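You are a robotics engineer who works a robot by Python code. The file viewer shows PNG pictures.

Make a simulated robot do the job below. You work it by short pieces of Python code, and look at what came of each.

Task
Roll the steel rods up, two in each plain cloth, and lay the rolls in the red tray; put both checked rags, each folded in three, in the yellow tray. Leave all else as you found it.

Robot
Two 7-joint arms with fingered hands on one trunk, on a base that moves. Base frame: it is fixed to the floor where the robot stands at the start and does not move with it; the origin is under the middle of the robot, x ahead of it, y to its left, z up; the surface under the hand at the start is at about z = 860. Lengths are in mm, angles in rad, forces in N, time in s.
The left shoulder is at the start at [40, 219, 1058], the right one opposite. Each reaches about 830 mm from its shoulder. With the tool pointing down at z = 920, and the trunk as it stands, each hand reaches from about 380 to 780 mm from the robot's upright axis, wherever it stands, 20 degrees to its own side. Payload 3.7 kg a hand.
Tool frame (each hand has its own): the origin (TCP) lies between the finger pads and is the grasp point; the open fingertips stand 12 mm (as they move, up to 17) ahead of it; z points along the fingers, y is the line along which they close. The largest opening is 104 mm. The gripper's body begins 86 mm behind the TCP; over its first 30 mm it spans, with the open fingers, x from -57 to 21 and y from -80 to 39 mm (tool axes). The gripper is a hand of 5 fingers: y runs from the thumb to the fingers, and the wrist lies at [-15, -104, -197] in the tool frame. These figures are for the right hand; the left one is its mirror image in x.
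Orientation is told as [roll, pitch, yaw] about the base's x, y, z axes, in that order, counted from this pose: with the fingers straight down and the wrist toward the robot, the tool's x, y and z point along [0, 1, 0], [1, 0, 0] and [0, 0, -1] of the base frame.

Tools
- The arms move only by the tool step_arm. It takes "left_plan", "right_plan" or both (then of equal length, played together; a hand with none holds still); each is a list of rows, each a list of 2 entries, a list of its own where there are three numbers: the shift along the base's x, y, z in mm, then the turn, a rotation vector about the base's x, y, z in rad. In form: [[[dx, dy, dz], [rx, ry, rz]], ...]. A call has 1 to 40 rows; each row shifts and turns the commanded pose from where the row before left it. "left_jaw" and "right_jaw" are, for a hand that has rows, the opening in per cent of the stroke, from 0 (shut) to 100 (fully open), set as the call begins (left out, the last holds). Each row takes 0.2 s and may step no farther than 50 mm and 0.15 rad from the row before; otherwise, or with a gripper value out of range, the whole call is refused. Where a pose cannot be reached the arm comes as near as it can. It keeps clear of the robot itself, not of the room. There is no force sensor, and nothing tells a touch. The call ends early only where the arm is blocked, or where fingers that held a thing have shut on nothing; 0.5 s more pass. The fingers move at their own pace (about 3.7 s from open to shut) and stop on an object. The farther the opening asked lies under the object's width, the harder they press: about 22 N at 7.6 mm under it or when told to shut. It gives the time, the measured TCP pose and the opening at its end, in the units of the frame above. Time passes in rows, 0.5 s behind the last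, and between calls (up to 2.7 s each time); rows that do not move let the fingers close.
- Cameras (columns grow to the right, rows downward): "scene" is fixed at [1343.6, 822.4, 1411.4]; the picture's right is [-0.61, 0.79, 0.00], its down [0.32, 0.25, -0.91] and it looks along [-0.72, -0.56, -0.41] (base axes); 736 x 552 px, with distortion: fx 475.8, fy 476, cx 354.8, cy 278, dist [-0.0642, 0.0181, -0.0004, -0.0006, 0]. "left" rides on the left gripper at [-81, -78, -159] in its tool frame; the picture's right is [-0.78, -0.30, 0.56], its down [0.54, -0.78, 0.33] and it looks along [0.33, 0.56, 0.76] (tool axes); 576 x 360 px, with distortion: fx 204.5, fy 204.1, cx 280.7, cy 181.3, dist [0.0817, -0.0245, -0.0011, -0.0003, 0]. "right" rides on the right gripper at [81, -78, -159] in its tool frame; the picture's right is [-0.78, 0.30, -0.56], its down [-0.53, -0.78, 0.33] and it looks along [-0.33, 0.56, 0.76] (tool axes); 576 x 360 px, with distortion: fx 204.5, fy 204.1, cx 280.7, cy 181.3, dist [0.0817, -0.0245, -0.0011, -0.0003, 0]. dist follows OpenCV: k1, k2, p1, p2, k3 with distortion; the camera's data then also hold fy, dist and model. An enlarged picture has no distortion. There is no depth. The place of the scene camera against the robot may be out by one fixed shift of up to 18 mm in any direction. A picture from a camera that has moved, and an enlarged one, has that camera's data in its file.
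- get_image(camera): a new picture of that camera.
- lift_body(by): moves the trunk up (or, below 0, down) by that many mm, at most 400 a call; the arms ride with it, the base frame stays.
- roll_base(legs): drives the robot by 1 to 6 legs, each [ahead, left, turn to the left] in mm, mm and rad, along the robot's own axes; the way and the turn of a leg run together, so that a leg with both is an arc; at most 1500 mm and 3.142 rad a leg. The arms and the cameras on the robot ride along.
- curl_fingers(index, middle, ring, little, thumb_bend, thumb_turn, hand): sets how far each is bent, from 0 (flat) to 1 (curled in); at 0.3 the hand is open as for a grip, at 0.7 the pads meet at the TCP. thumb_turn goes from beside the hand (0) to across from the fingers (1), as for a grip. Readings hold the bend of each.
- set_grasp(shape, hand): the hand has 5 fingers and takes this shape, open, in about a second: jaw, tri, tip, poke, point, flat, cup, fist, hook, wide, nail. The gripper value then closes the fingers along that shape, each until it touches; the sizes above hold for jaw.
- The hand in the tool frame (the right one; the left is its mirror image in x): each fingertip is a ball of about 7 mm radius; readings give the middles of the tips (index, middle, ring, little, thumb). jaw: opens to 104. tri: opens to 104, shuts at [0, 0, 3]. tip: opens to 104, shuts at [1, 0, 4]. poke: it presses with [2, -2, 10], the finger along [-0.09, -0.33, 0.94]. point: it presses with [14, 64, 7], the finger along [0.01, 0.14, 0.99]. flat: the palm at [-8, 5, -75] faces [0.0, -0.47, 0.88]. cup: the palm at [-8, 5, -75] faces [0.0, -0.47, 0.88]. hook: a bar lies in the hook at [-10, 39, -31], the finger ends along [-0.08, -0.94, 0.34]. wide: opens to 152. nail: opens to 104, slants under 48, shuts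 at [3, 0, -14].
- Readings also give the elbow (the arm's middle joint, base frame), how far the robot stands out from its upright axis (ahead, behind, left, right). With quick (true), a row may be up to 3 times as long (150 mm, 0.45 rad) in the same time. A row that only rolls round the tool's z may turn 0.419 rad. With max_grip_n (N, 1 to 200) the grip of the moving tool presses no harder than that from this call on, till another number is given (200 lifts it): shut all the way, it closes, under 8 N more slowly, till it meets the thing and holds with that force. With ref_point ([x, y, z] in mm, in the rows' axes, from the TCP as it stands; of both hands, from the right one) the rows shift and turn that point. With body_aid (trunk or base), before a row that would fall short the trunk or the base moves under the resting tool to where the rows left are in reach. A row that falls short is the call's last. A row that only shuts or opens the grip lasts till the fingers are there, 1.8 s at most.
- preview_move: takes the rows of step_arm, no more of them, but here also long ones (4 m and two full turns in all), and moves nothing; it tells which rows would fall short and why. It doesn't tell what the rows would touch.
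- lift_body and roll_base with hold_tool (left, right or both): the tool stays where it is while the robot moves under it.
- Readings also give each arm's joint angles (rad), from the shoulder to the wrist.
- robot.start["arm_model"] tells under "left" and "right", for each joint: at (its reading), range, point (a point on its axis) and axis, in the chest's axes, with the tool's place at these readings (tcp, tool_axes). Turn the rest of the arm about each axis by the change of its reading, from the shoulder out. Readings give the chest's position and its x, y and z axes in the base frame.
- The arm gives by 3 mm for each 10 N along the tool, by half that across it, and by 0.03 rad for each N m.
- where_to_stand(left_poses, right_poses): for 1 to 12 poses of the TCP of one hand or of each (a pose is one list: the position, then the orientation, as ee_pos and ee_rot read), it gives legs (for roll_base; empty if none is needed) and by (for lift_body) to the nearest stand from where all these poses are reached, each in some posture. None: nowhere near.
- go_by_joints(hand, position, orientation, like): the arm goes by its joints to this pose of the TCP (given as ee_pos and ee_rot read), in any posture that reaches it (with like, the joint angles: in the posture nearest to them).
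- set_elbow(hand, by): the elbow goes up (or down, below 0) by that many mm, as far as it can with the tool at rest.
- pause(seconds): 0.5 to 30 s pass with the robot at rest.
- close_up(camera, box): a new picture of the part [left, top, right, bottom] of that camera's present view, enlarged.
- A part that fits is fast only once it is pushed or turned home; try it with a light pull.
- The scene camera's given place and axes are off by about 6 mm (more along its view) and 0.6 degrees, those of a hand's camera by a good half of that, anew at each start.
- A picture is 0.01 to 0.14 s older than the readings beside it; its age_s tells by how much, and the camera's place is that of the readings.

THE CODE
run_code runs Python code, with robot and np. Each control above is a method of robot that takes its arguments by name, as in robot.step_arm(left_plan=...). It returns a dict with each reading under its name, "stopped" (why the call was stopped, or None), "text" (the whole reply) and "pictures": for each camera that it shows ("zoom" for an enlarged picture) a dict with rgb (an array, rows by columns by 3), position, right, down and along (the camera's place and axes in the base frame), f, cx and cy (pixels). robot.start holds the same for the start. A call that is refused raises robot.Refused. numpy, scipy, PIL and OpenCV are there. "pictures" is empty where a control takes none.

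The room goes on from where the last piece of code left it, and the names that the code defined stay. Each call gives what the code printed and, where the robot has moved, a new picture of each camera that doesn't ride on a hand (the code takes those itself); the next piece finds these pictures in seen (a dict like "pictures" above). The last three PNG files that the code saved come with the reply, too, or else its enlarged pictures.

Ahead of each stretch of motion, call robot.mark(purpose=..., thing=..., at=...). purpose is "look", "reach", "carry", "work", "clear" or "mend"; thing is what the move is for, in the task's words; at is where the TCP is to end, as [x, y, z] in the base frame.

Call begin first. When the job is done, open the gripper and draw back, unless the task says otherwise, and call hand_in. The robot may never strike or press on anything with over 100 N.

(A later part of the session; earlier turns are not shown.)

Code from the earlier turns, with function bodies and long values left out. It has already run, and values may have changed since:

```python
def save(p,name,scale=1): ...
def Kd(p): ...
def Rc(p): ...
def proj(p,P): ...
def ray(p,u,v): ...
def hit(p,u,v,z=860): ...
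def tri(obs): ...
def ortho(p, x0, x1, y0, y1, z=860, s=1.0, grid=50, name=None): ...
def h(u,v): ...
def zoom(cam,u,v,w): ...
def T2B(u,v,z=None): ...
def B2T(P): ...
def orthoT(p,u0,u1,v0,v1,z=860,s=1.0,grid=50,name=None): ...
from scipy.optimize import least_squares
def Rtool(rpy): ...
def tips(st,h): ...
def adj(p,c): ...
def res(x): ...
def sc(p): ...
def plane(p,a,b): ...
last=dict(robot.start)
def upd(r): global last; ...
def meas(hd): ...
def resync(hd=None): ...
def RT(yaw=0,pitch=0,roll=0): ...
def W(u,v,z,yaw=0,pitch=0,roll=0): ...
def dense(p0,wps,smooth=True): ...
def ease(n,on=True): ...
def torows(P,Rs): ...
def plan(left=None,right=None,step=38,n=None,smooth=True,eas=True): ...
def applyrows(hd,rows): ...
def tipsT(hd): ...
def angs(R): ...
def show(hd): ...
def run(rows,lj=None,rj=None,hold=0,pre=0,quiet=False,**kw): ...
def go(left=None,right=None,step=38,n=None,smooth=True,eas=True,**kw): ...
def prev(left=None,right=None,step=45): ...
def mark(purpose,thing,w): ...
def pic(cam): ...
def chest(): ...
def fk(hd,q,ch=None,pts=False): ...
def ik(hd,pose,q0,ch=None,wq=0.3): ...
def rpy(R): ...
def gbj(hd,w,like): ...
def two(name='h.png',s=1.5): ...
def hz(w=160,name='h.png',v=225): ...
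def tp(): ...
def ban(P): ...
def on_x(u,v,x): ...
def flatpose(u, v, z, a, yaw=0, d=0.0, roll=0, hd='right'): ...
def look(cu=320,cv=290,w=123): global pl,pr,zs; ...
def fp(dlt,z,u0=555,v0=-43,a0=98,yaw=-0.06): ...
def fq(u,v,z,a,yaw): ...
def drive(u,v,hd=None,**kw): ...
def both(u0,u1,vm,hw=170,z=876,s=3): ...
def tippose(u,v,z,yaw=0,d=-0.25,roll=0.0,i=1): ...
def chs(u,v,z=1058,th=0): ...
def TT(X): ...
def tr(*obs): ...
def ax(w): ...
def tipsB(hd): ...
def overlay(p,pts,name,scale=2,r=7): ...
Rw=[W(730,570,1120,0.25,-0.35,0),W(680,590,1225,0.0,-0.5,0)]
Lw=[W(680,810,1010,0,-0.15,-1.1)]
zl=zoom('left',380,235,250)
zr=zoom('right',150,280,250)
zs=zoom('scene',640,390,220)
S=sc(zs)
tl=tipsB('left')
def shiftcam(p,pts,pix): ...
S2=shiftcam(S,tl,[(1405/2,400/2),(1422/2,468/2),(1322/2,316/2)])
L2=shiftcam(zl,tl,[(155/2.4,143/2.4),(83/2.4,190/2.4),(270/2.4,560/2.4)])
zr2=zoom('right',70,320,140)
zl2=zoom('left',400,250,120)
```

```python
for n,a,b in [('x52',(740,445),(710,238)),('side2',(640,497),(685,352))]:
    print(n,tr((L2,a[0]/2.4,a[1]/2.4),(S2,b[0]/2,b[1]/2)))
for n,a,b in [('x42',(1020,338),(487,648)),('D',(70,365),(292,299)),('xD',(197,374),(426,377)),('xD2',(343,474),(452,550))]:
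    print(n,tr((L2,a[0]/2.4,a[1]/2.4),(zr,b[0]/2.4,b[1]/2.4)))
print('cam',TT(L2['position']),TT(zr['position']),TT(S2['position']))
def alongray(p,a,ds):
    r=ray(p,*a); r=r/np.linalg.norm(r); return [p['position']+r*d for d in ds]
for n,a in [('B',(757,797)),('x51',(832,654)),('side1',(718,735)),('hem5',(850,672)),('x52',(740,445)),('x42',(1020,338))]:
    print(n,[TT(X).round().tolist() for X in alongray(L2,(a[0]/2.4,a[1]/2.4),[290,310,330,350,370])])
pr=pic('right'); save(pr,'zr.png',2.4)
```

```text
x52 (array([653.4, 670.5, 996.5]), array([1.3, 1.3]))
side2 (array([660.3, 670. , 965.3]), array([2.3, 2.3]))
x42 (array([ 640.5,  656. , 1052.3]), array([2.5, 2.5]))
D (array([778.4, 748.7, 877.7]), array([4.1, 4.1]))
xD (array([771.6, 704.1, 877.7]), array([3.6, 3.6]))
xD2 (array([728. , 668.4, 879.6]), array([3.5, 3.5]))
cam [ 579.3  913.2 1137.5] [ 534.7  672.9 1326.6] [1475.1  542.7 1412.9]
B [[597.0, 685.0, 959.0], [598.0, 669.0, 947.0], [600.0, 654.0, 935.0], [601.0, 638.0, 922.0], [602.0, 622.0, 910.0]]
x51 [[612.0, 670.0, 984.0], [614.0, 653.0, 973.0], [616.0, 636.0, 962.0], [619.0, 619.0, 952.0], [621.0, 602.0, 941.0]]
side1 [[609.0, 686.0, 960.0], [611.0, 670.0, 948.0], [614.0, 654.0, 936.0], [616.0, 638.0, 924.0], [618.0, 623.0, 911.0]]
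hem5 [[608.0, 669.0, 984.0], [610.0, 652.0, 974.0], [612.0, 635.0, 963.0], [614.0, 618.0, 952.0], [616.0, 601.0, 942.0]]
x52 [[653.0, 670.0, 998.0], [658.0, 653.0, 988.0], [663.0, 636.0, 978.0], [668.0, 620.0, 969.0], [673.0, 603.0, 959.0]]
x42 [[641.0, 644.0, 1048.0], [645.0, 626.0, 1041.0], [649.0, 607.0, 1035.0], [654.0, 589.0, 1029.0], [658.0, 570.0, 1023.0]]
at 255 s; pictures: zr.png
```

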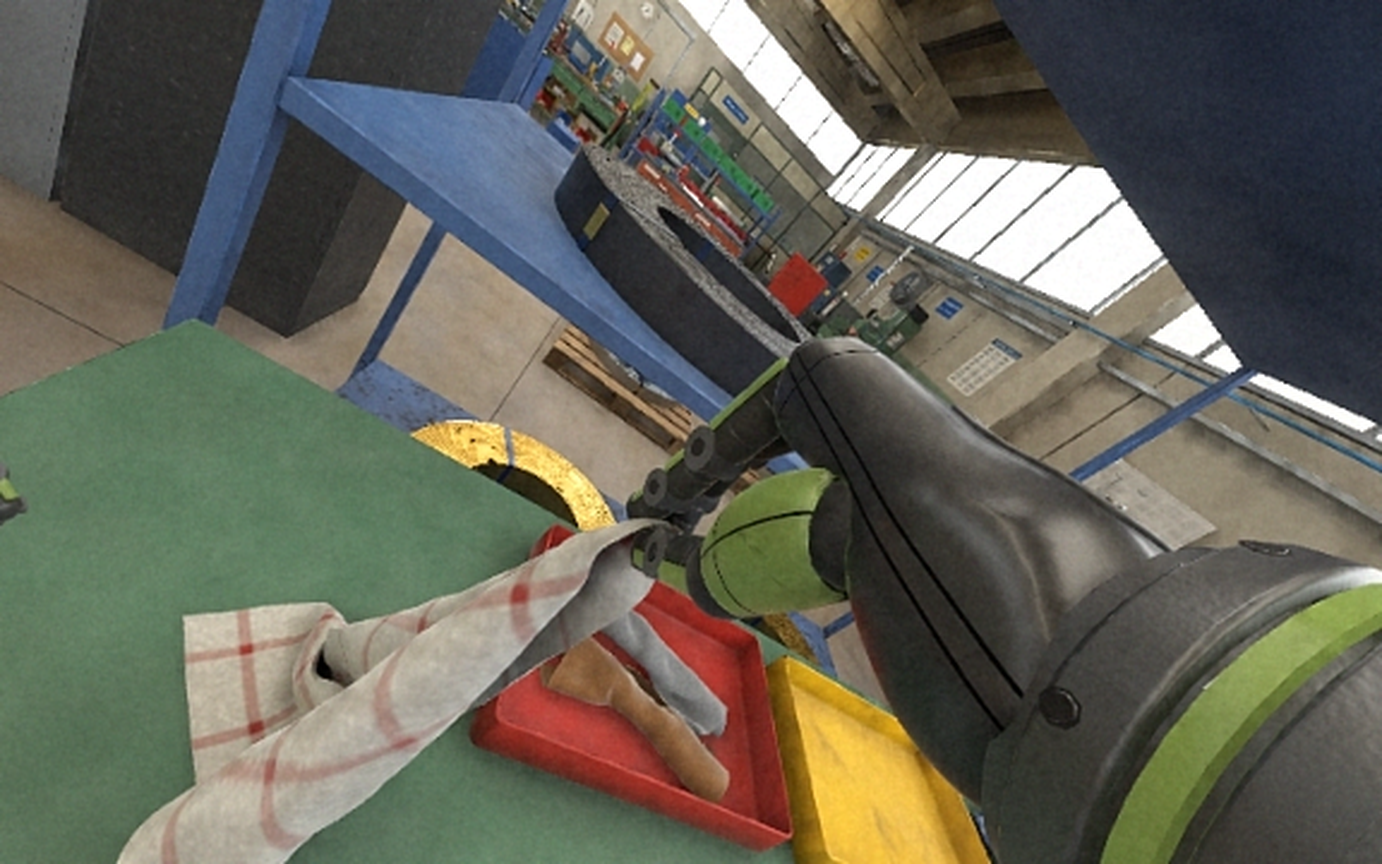

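```python
ch=chs(140,668)
for w in [W(720,590,1245,0.9,0,-1.1),W(730,600,1250,0.7,0,-1.2),W(730,600,1250,1.1,0,-1.3),W(730,600,1250,0.6,-0.2,-1.0)]:
    q,e=ik('right',w,last['right_joint angles'],ch); print(q.round(2),round(e,1)); prev(right=[w])
```

```text
[ 2.45  0.33 -1.84  1.48  1.3  -1.16 -0.04] 0.0
every row is in reach
right fingertips at the last pose, as now bent (base frame): [[573.0, 735.0, 1236.0], [582.0, 732.0, 1250.0], [529.0, 751.0, 1298.0], [529.0, 749.0, 1311.0], [572.0, 722.0, 1244.0]]
[ 2.47  0.14 -1.94  1.35  1.23 -1.28  0.08] 0.0
every row is in reach
right fingertips at the last pose, as now bent (base frame): [[582.0, 746.0, 1240.0], [588.0, 743.0, 1256.0], [537.0, 774.0, 1298.0], [536.0, 773.0, 1311.0], [578.0, 735.0, 1249.0]]
[ 2.5   0.4  -1.95  1.63  1.13 -0.9  -0.04] 0.0
every row is in reach
right fingertips at the last pose, as now bent (base frame): [[583.0, 746.0, 1240.0], [589.0, 746.0, 1256.0], [526.0, 756.0, 1292.0], [524.0, 754.0, 1305.0], [583.0, 734.0, 1249.0]]
[ 2.46  0.17 -1.9   1.33  1.23 -1.29  0.32] 0.0
every row is in reach
right fingertips at the last pose, as now bent (base frame): [[582.0, 749.0, 1241.0], [589.0, 741.0, 1254.0], [541.0, 763.0, 1305.0], [539.0, 758.0, 1318.0], [577.0, 736.0, 1246.0]]
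at 255 s; pictures: scene
```

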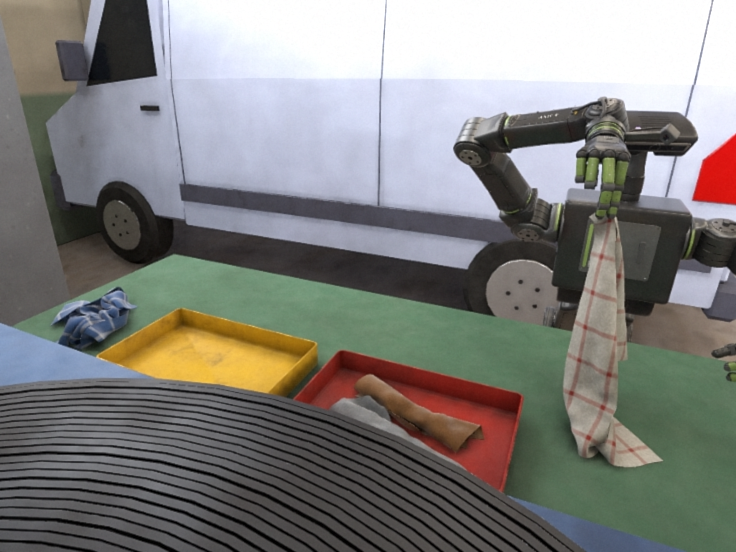

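```python
w=W(720,580,1270,0.8,-0.15,-1.25)
r=prev(right=[w])
if 'every row' in r['text']:
    mark('work','beige checked rag, bring out its second corner',w)
    go(right=[w],step=45,hold=2)
    pl,pr=two()
    zs=zoom('scene',590,320,330); save(zs,'s.png',1.8)
```

```text
every row is in reach
right fingertips at the last pose, as now bent (base frame): [[578.0, 726.0, 1261.0], [583.0, 721.0, 1277.0], [524.0, 744.0, 1315.0], [521.0, 741.0, 1327.0], [574.0, 713.0, 1267.0]]
right T [ 719.5  582.1 1271.4] ypr [ 0.8   -0.148 -1.251] err [-0.5  2.1  1.4] w 0.0 q [ 2.53  0.3  -1.94  1.56  1.08 -1.18  0.22] t 257.3
at 258 s; pictures: scene, h.png, s.png
```

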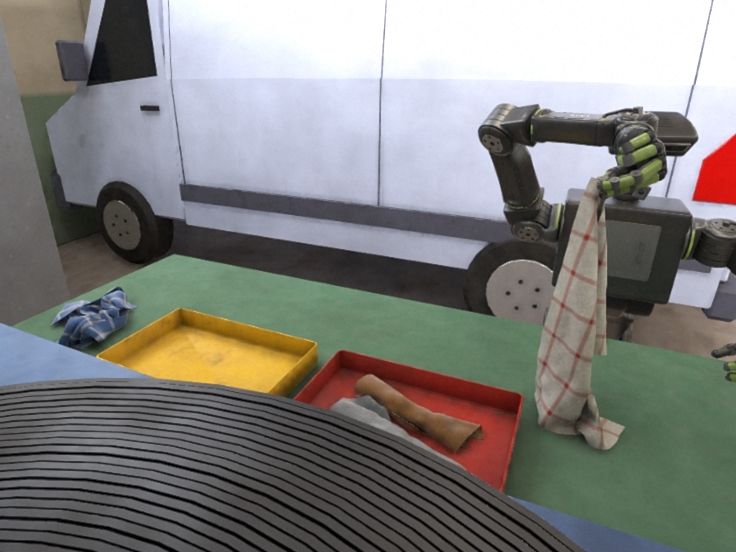

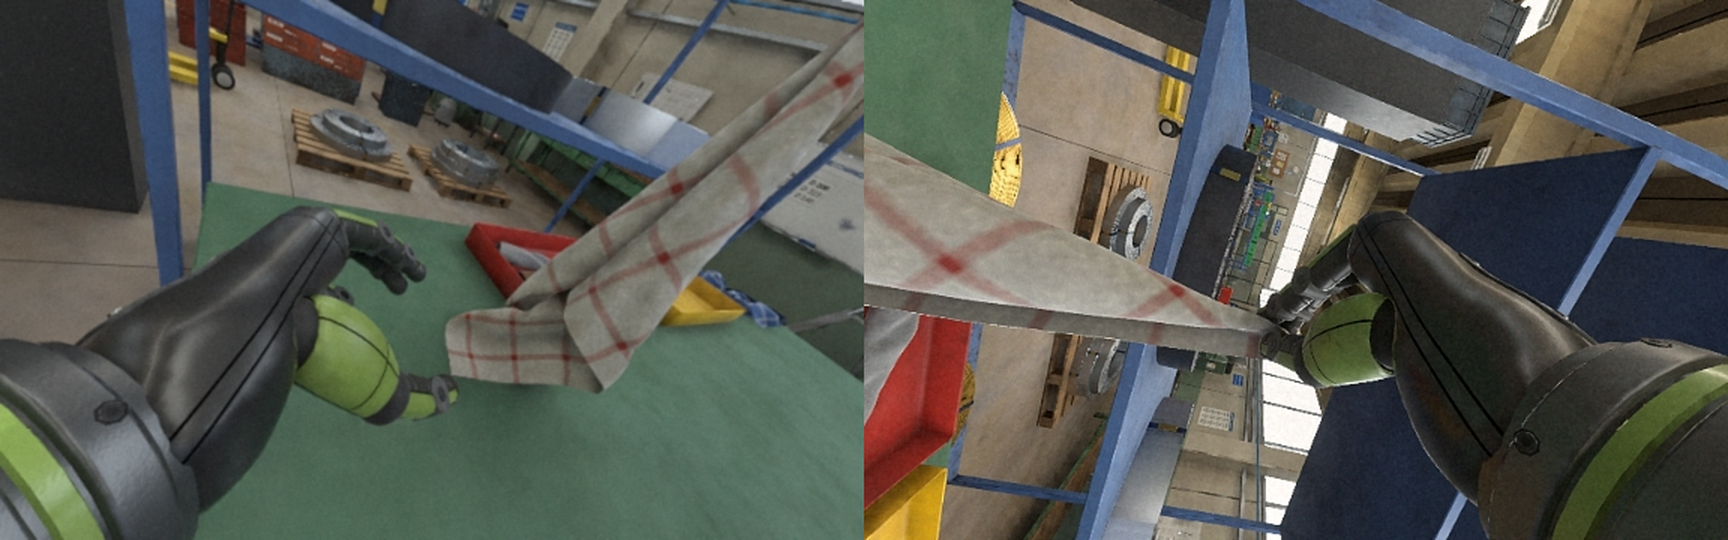

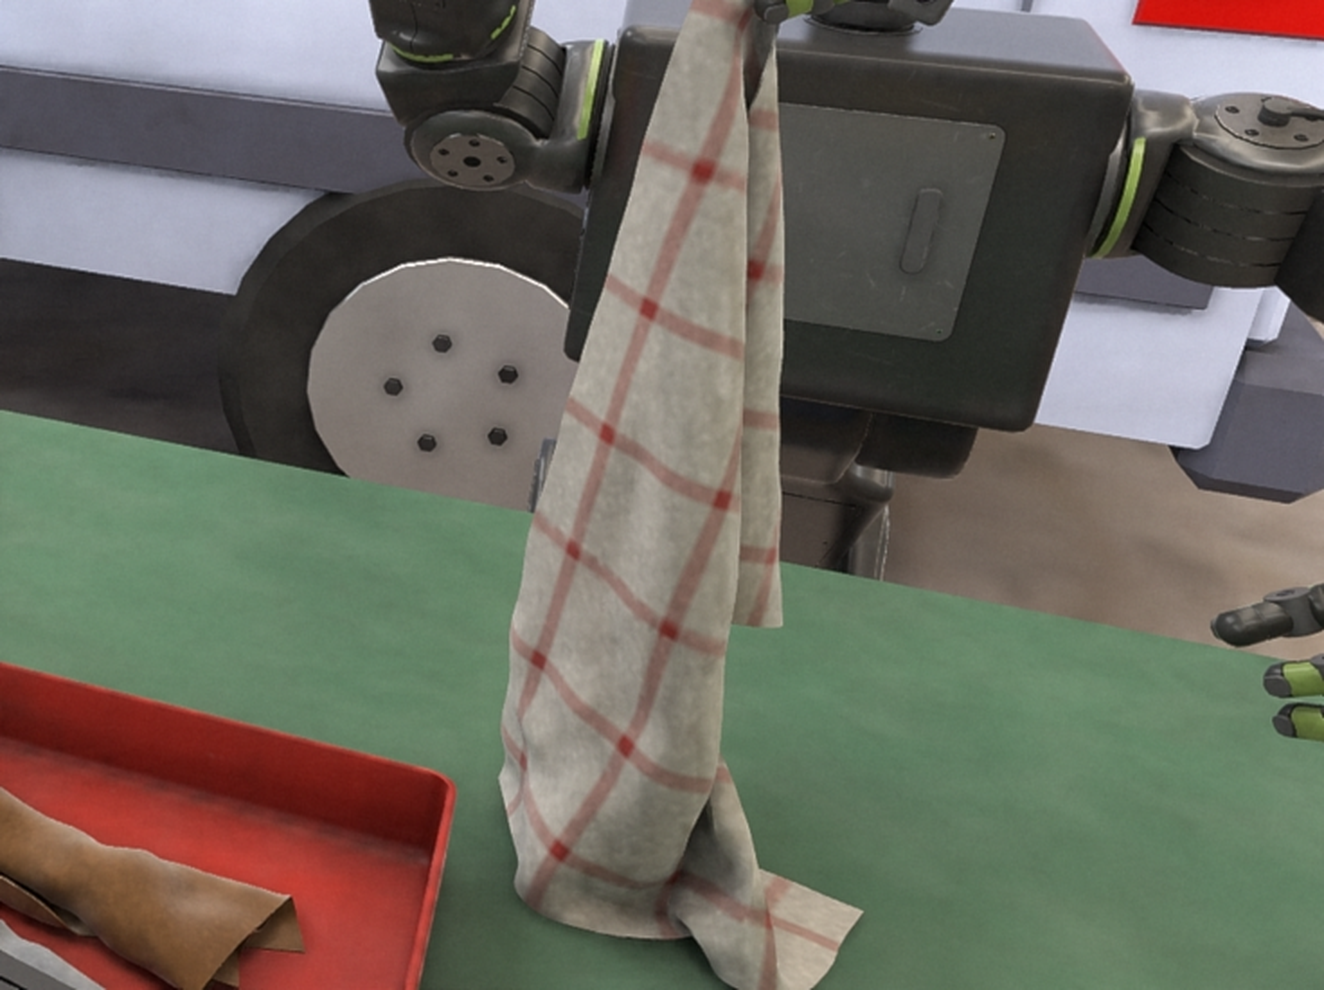

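```python
zl=zoom('left',420,175,300); save(zl,'zl.png',2.4)
zr=zoom('right',130,190,290); save(zr,'zr.png',2.4)
zs=zoom('scene',600,235,150); save(zs,'s.png',1.5)
```

```text
at 259 s; pictures: zl.png, zr.png, s.png
```

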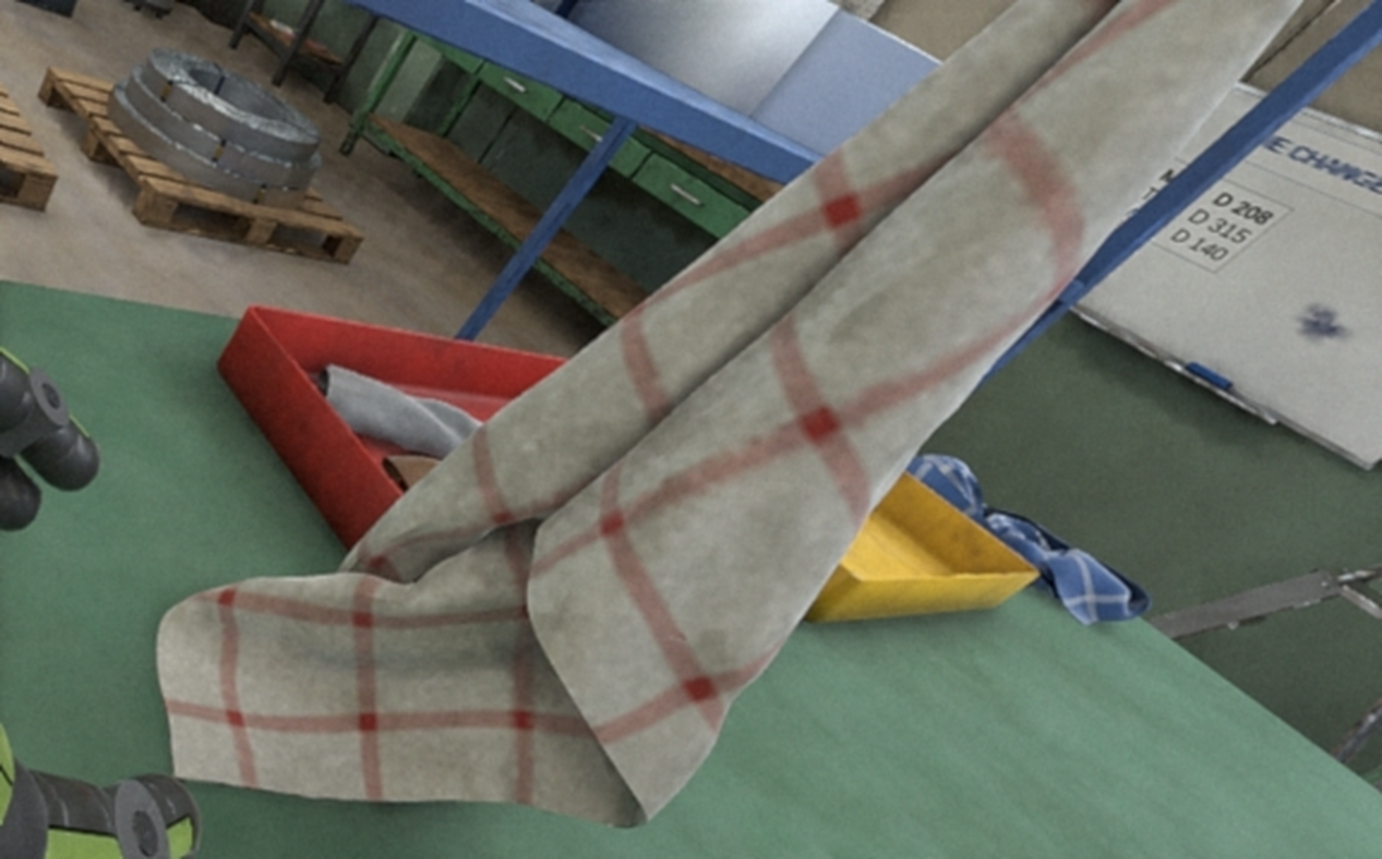

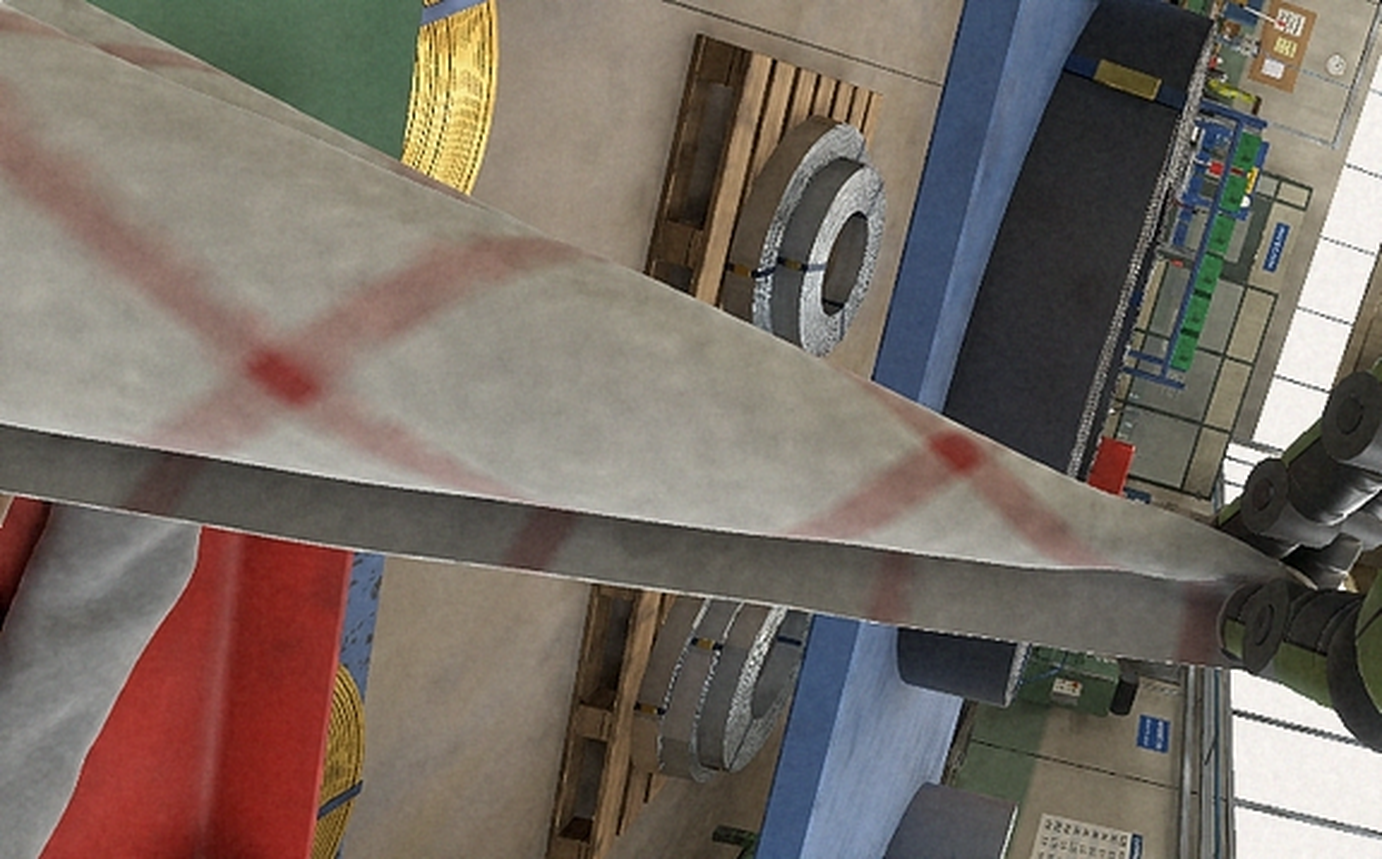

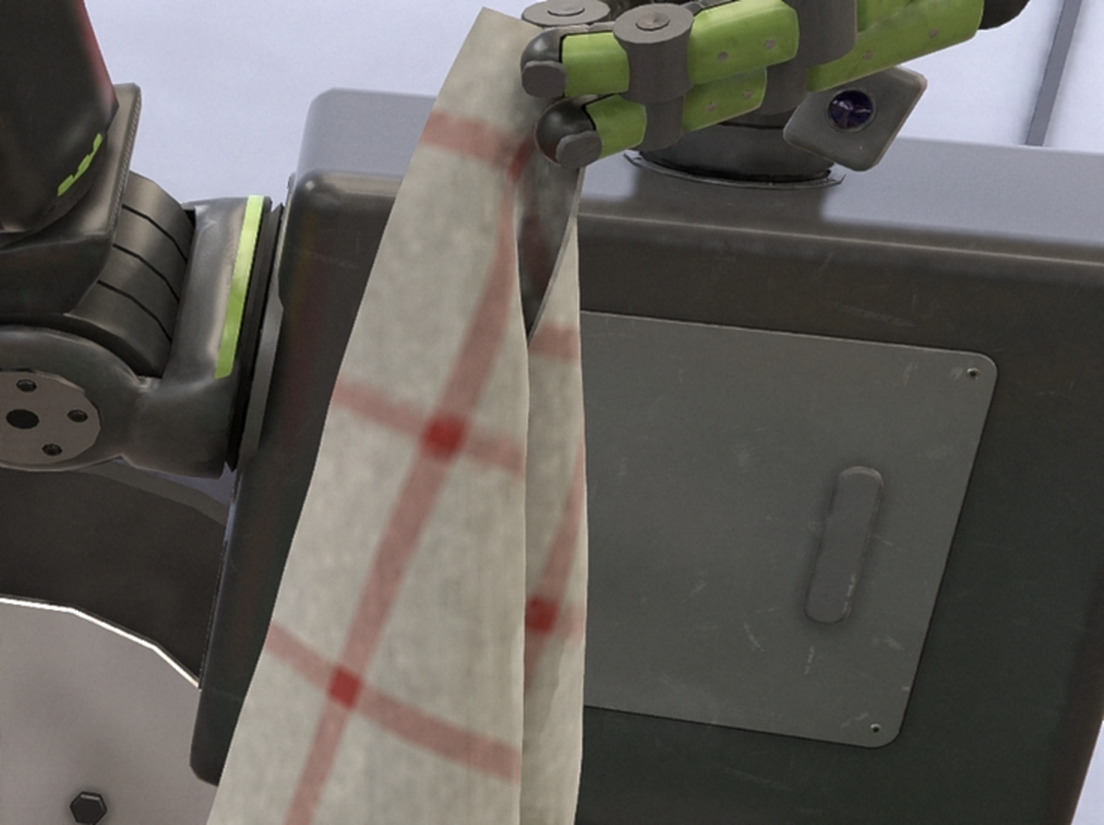

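```python
zs=zoom('scene',585,415,120); save(zs,'s.png',1.8)
zl=zoom('left',340,235,130); save(zl,'zl.png',2.4)
```

```text
at 259 s; pictures: s.png, zl.png
```

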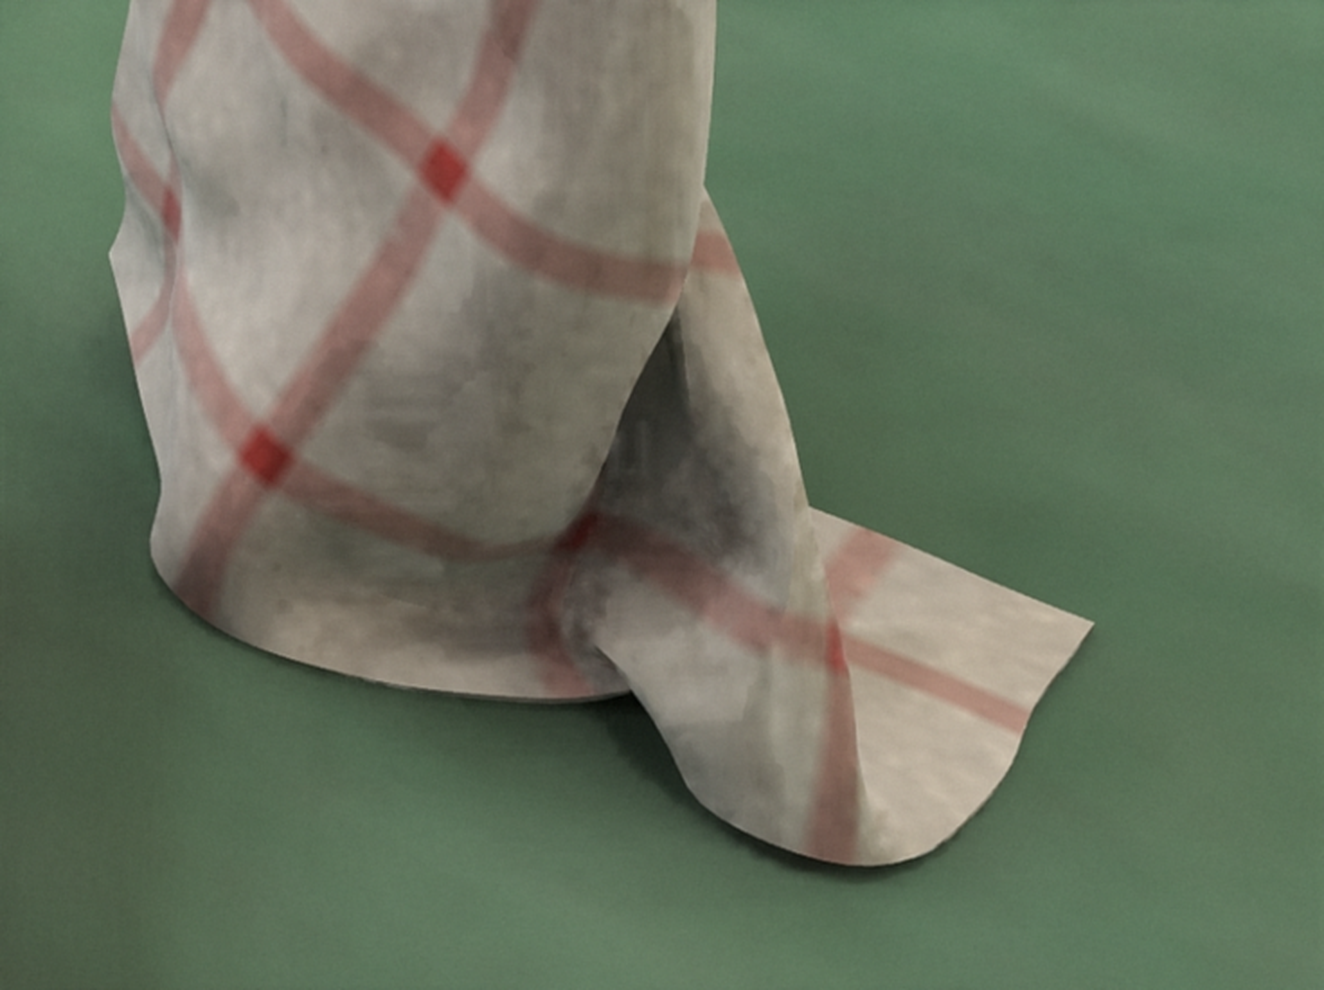

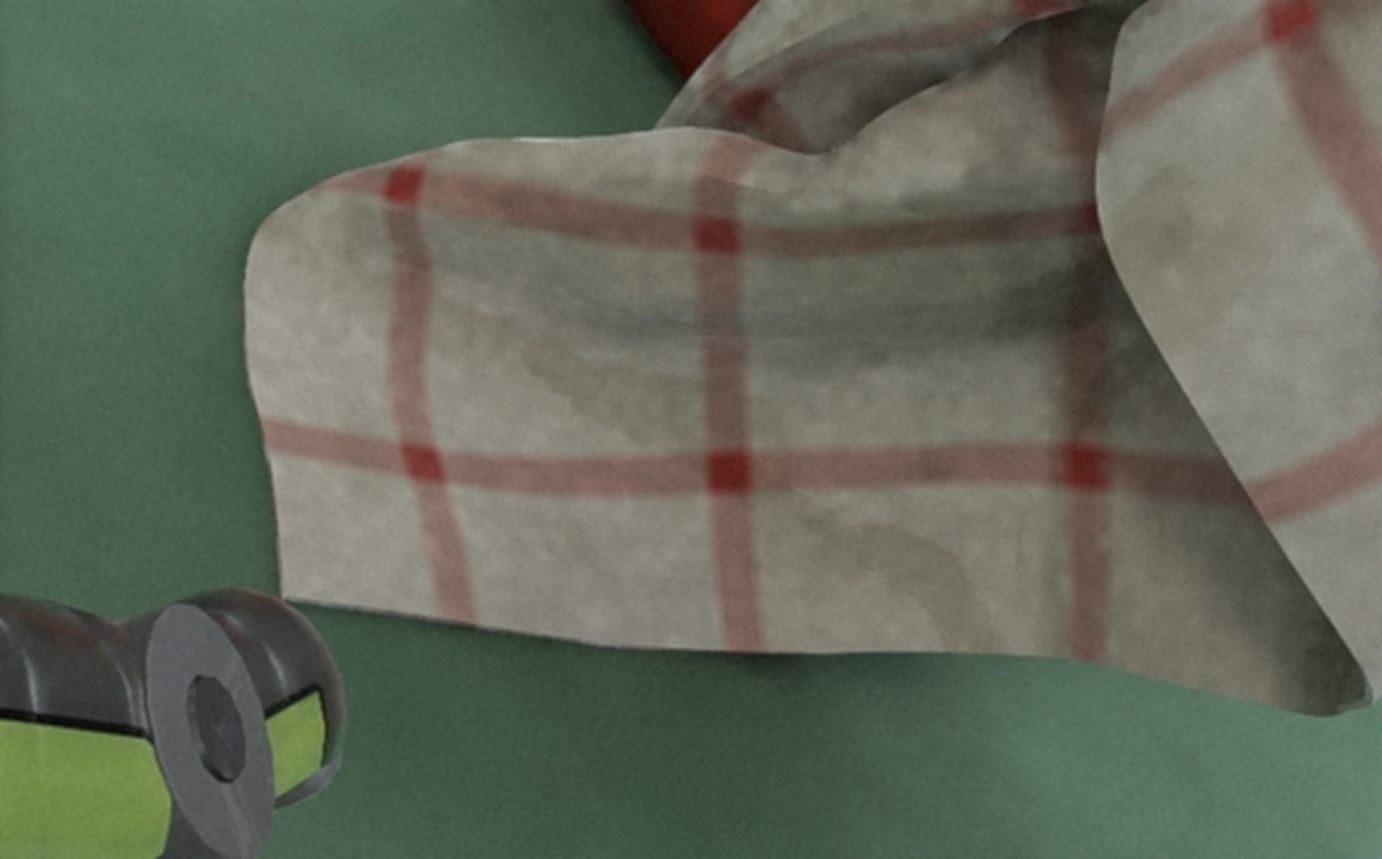

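```python
dS=S2['position']-S['position']; dL=L2['position']-pl['position']
def SC(p):
    q=dict(sc(p)); q['position']=q['position']+dS; return q
S3=SC(zs); L3=dict(zl); L3['position']=zl['position']+dL
for n,a,b in [('D',(283,598),(1094,623)),('hem5',(265,435),(1027,720)),('side7',(460,622),(878,535)),('x74',(403,184),(835,645))]:
    print(n,tr((L3,a[0]/2.4,a[1]/2.4),(S3,b[0]/1.8,b[1]/1.8)),TT(hit(L3,a[0]/2.4,a[1]/2.4,867)),TT(hit(S3,b[0]/1.8,b[1]/1.8,867)))
print('x75',TT(hit(L3,422/2.4,462/2.4,867)),'x65',TT(hit(L3,728/2.4,470/2.4,867)))
print('table end',[TT(hit(pl,a/1.5,b/1.5,864)) for a,b in [(210,185),(200,265)]])
```

```text
D (array([715.9, 694.2, 870. ]), array([1., 1.])) [717.2 690.6 867. ] [712.7 695.7 867. ]
hem5 (array([745.5, 683.1, 870.6]), array([1.2, 1.2])) [747.5 678.7 867. ] [741.9 684.9 867. ]
side7 (array([707.1, 663.2, 870.4]), array([1.5, 1.5])) [708.4 658.2 867. ] [704.1 664.9 867. ]
x74 (array([777. , 650.7, 898.2]), array([1.1, 1.1])) [802.6 615.  867. ] [735.9 658.  867. ]
x75 [738.8 648.2 867. ] x65 [729.7 576.5 867. ]
table end [array([1064.4,  939.1,  864. ]), array([891.8, 937.9, 864. ])]
at 259 s; pictures: none, as the robot has not moved
```

```python
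gD=W(738,660,873.5,-0.9,0,-0.06)
path=[W(715,735,965,-0.6,-0.05,-0.45),W(732,672,900,-0.9,0,-0.1),gD]
r=prev(left=path)
if 'every row' in r['text']:
    mark('reach','beige checked rag, bottom corner',gD)
    go(left=path,step=30,lj=40,max_grip_n=10); tp()
    pl,pr=two(); zs=zoom('scene',600,400,160); save(zs,'s.png',1.5)
    uv=proj(pl,gD[0])[0]; zl=zoom('left',uv[0],uv[1],170); save(zl,'zl.png',2)
```

```text
every row is in reach
left fingertips at the last pose, as now bent (base frame): [[600.0, 775.0, 870.0], [611.0, 787.0, 869.0], [589.0, 832.0, 926.0], [595.0, 841.0, 933.0], [547.0, 829.0, 870.0]]
left T [737.7 659.3 878.3] ypr [-0.899 -0.009 -0.061] err [-0.3 -0.7  4.8] w 41.8 q [ 1.5   0.3  -1.38  1.16  1.54 -1.05 -0.06] t 262.4
left [[748.1, 631.6, 875.1], [761.3, 644.1, 874.8], [720.6, 681.9, 874.4]] [0.54, 0.56, 0.95, 0.96, 0.53, 1.0]
right [[720.4, 582.5, 1261.3], [724.2, 576.7, 1277.1], [713.9, 570.4, 1269.0]] [0.7, 0.71, 1.0, 1.0, 0.7, 1.0]
at 263 s; pictures: scene, h.png, s.png, zl.png
```

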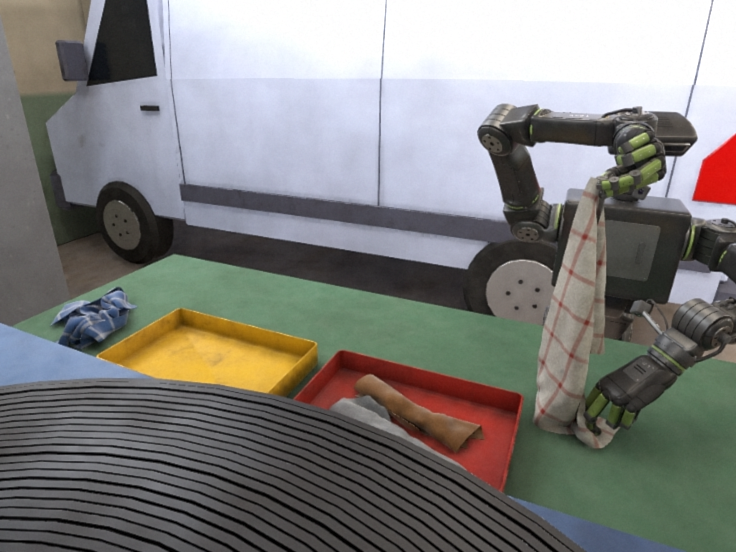

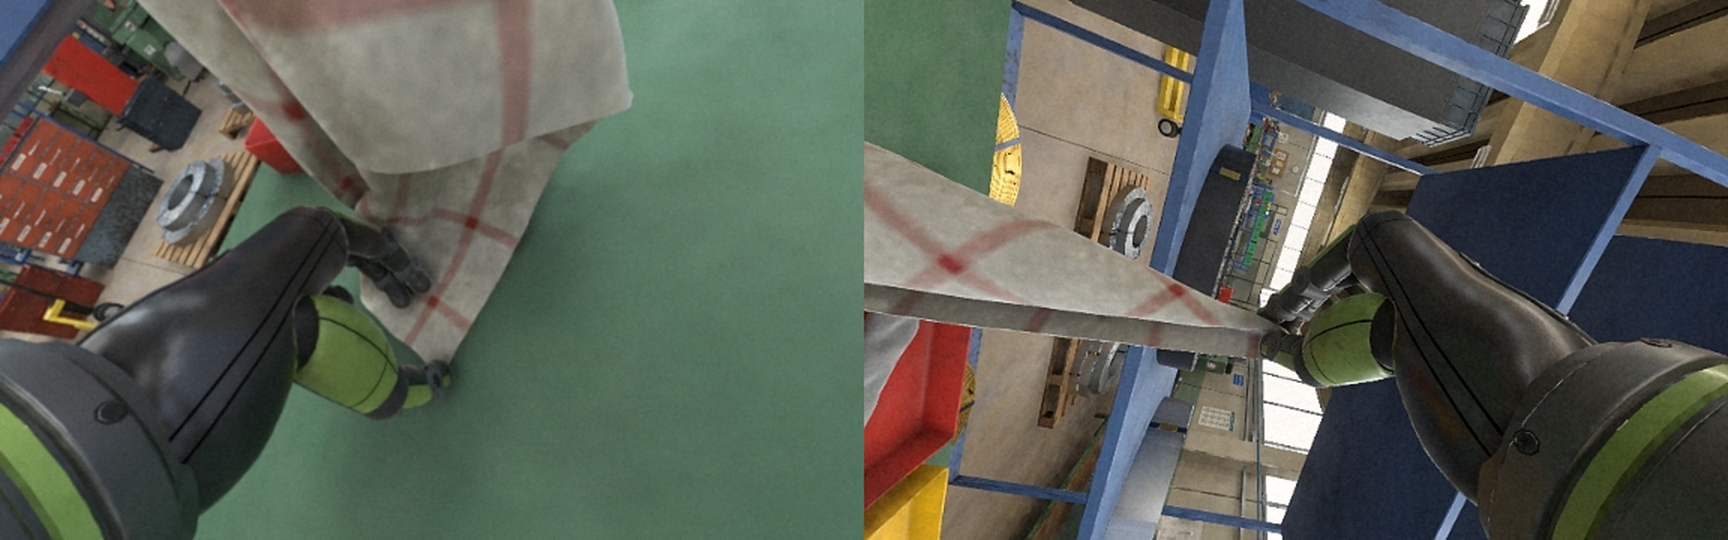

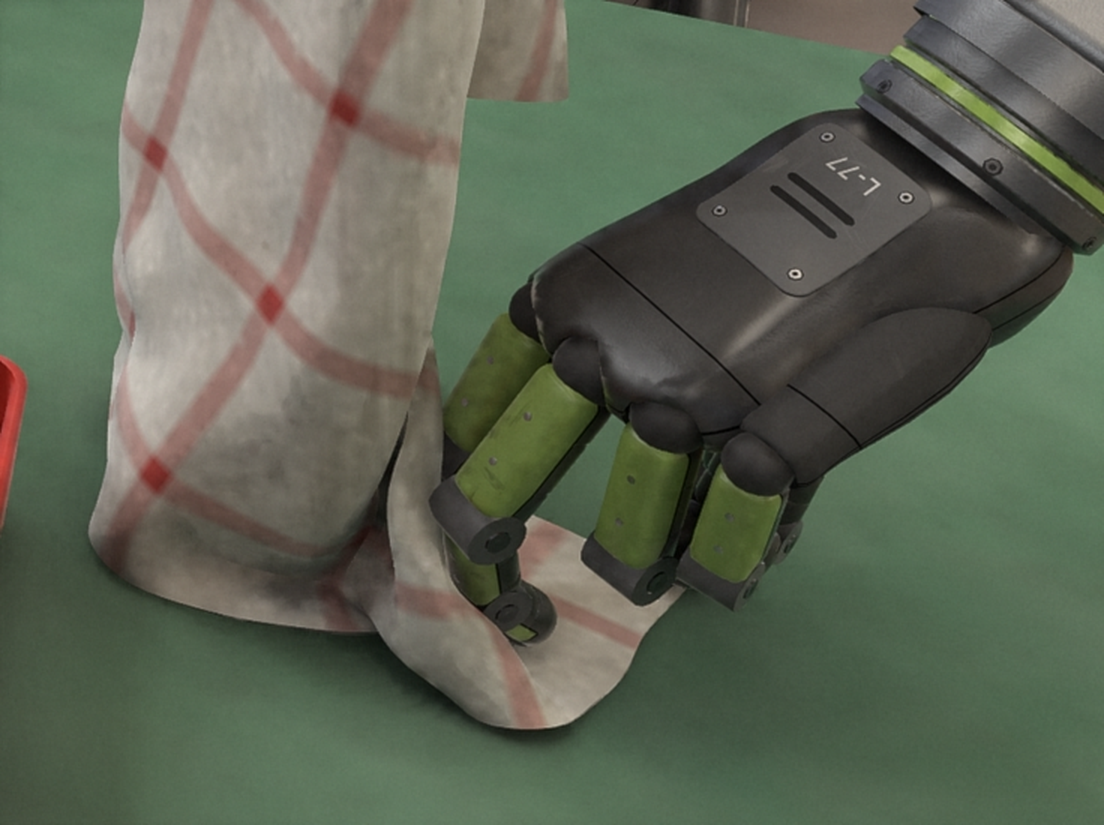

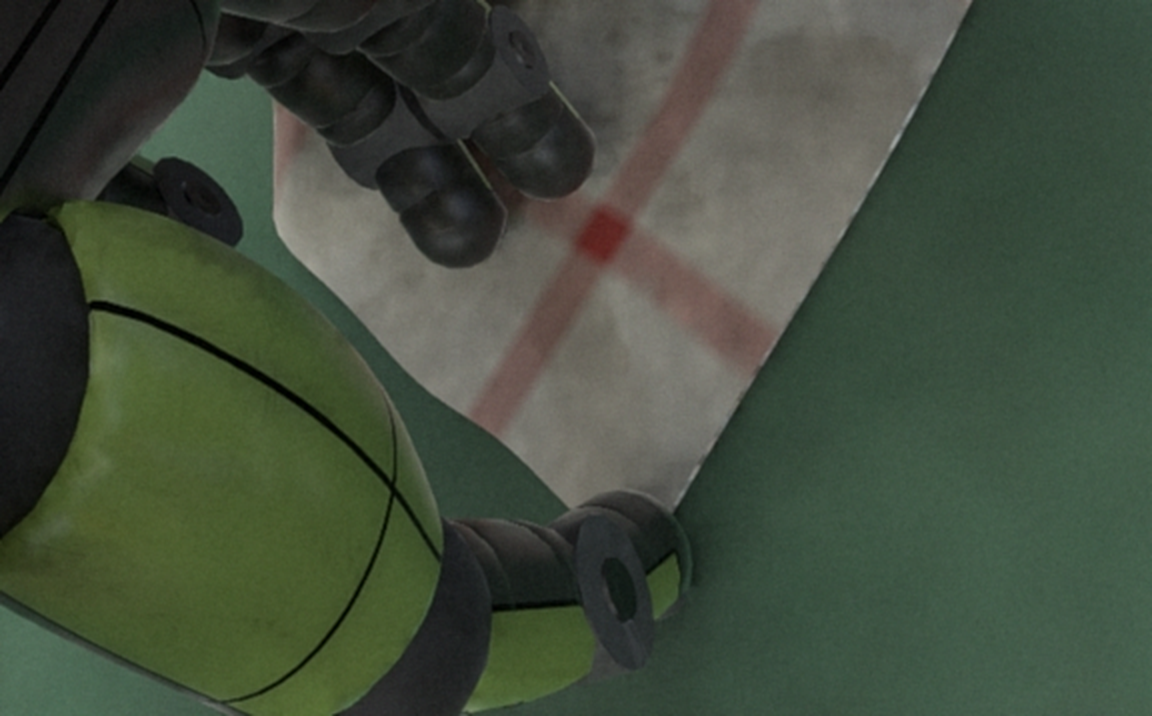

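```python
gD2=W(738,660,876,-0.9,0,-0.06)
go(left=[gD2],n=1,lj=0,hold=8,max_grip_n=10); tp()
w=W(728,700,935,-0.8,-0.05,-0.15)
mark('work','beige checked rag, spread it out',w)
go(left=[w],step=20); tp()
pl,pr=two(); zs=zoom('scene',620,390,200); save(zs,'s.png',1.5)
uv=proj(pl,w[0])[0]; zl=zoom('left',uv[0],uv[1],170); save(zl,'zl.png',2)
```

```text
left T [738.1 658.4 878.9] ypr [-0.901 -0.007 -0.061] err [ 0.1 -1.6  2.9] w 0.0 q [ 1.5   0.3  -1.38  1.16  1.54 -1.05 -0.06] t 265.1
left [[729.4, 655.7, 877.5], [746.2, 662.0, 874.9], [732.5, 664.3, 874.5]] [0.71, 0.71, 0.96, 0.97, 0.7, 1.0]
right [[721.1, 582.0, 1260.6], [725.0, 576.1, 1276.4], [714.7, 569.8, 1268.3]] [0.7, 0.71, 1.0, 1.0, 0.7, 1.0]
left T [727.8 699.8 935.2] ypr [-0.798 -0.047 -0.154] err [-0.2 -0.2  0.2] w 0.0 q [ 1.57  0.45 -1.34  1.29  1.62 -1.09  0.05] t 266.4
left [[719.7, 695.1, 933.5], [735.4, 703.8, 930.5], [725.0, 703.3, 932.2]] [0.71, 0.71, 1.0, 1.0, 0.7, 1.0]
right [[721.6, 582.3, 1260.5], [725.5, 576.4, 1276.3], [715.2, 570.1, 1268.2]] [0.7, 0.71, 1.0, 1.0, 0.7, 1.0]
at 268 s; pictures: scene, h.png, s.png, zl.png
```

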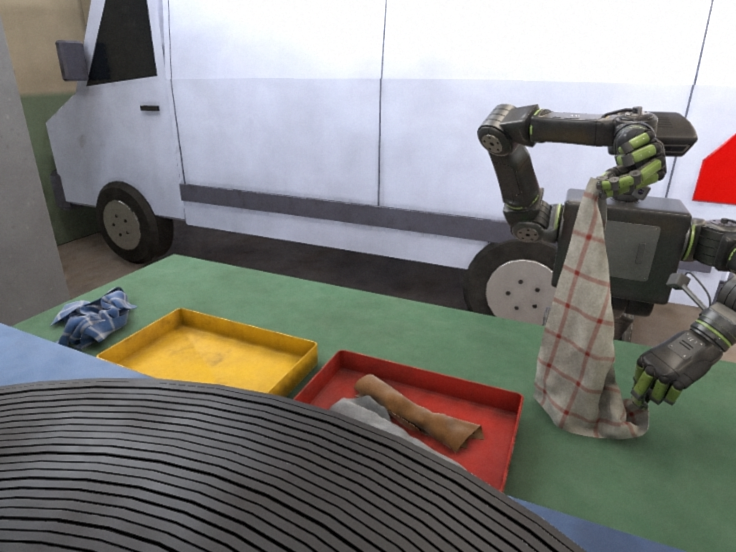

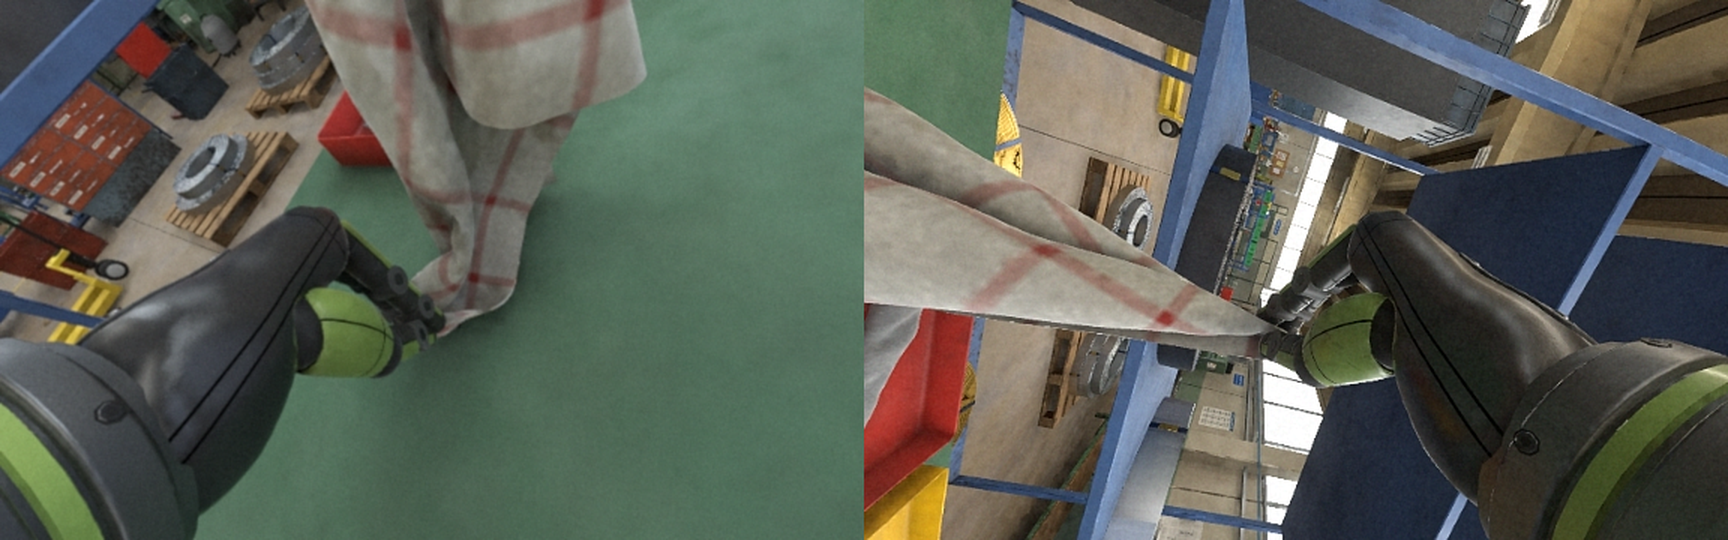

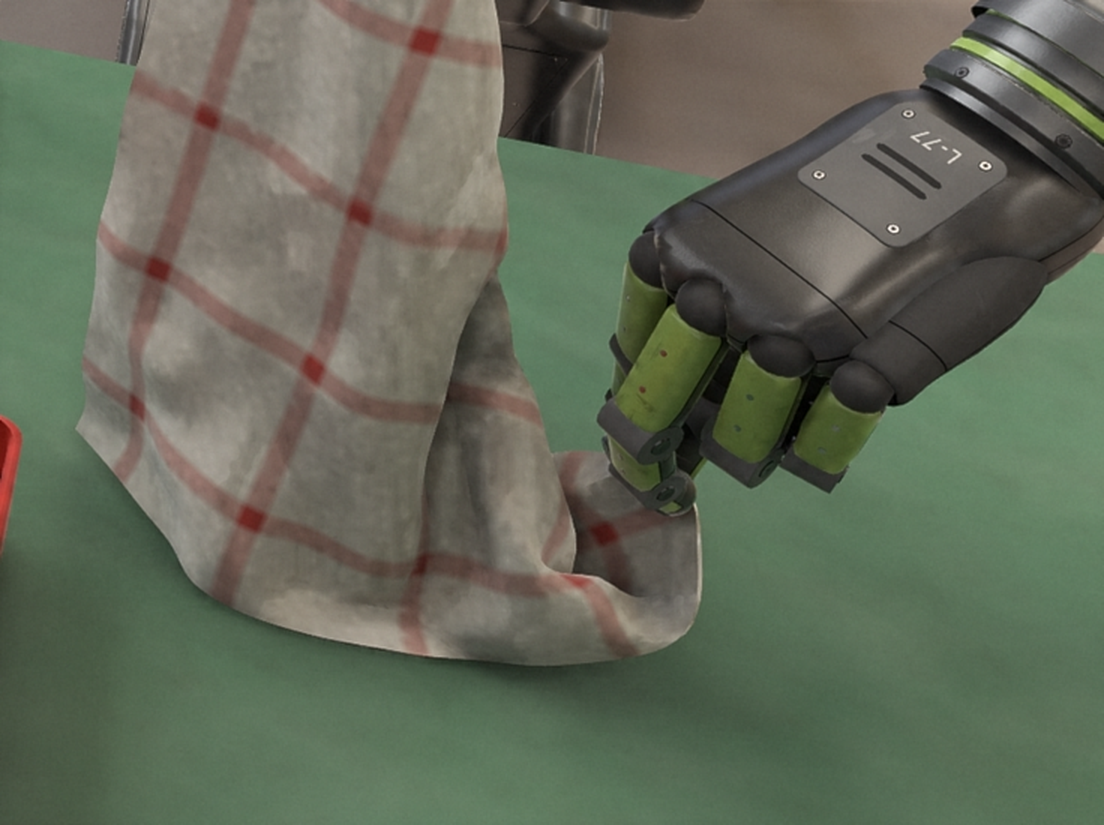

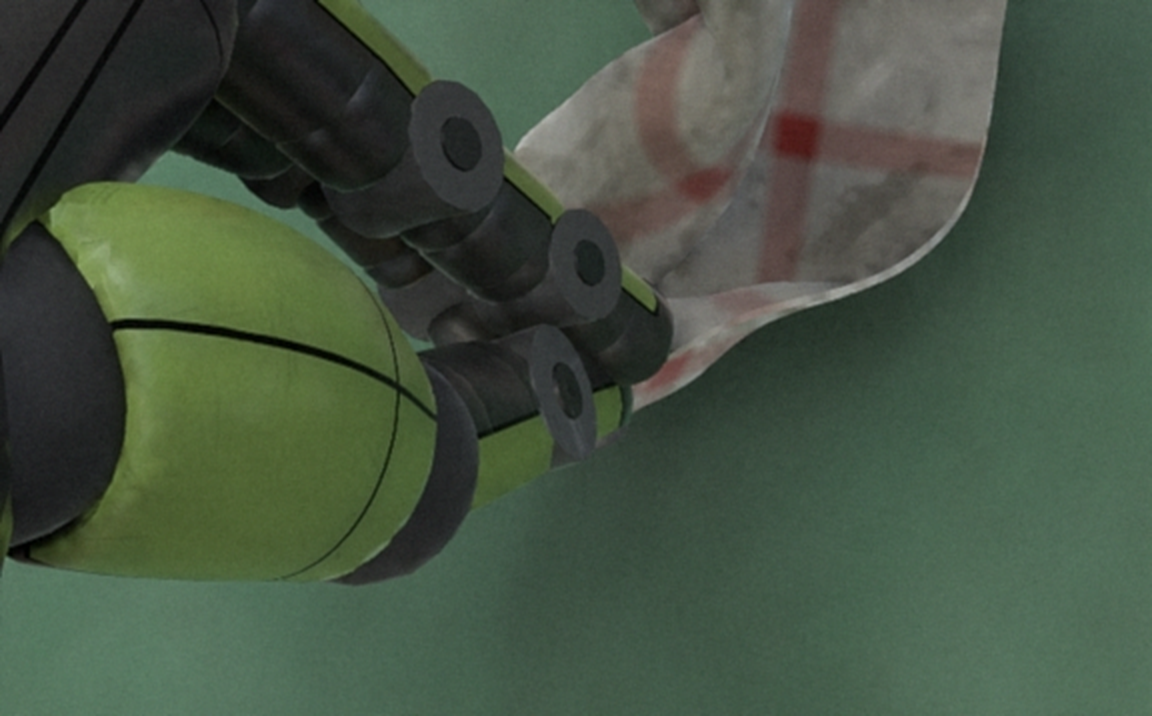

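```python
Lw=[W(700,925,1170,-0.6,-0.3,-0.1)]; Rw=[W(670,490,1180,0.2,-0.3,0.1)]
r=prev(left=Lw,right=Rw)
if 'every row' in r['text']:
    mark('work','beige checked rag, spread it out',Lw[-1])
    go(left=Lw,right=Rw,step=26,hold=2)
    pl,pr=two(); zs=zoom('scene',600,330,330); save(zs,'s.png',1.8)
```

```text
every row is in reach
left fingertips at the last pose, as now bent (base frame): [[477.0, 1047.0, 1167.0], [488.0, 1062.0, 1166.0], [473.0, 1093.0, 1227.0], [475.0, 1105.0, 1231.0], [478.0, 1058.0, 1165.0]]
right fingertips at the last pose, as now bent (base frame): [[544.0, 635.0, 1178.0], [553.0, 621.0, 1176.0], [539.0, 587.0, 1240.0], [541.0, 575.0, 1243.0], [538.0, 622.0, 1174.0]]
left T [ 699.2  925.2 1169.6] ypr [-0.596 -0.298 -0.105] err [-0.8  0.2 -0.4] w 0.0 q [ 1.88  0.87 -1.12  1.26  1.79 -1.36 -0.08] t 272.2
right T [ 668.8  490.9 1181.7] ypr [ 0.2   -0.297  0.096] err [-1.2  0.9  1.7] w 0.0 q [ 2.37  0.83 -1.72  1.66  1.62 -1.16  0.73] t 272.2
at 273 s; pictures: scene, h.png, s.png
```

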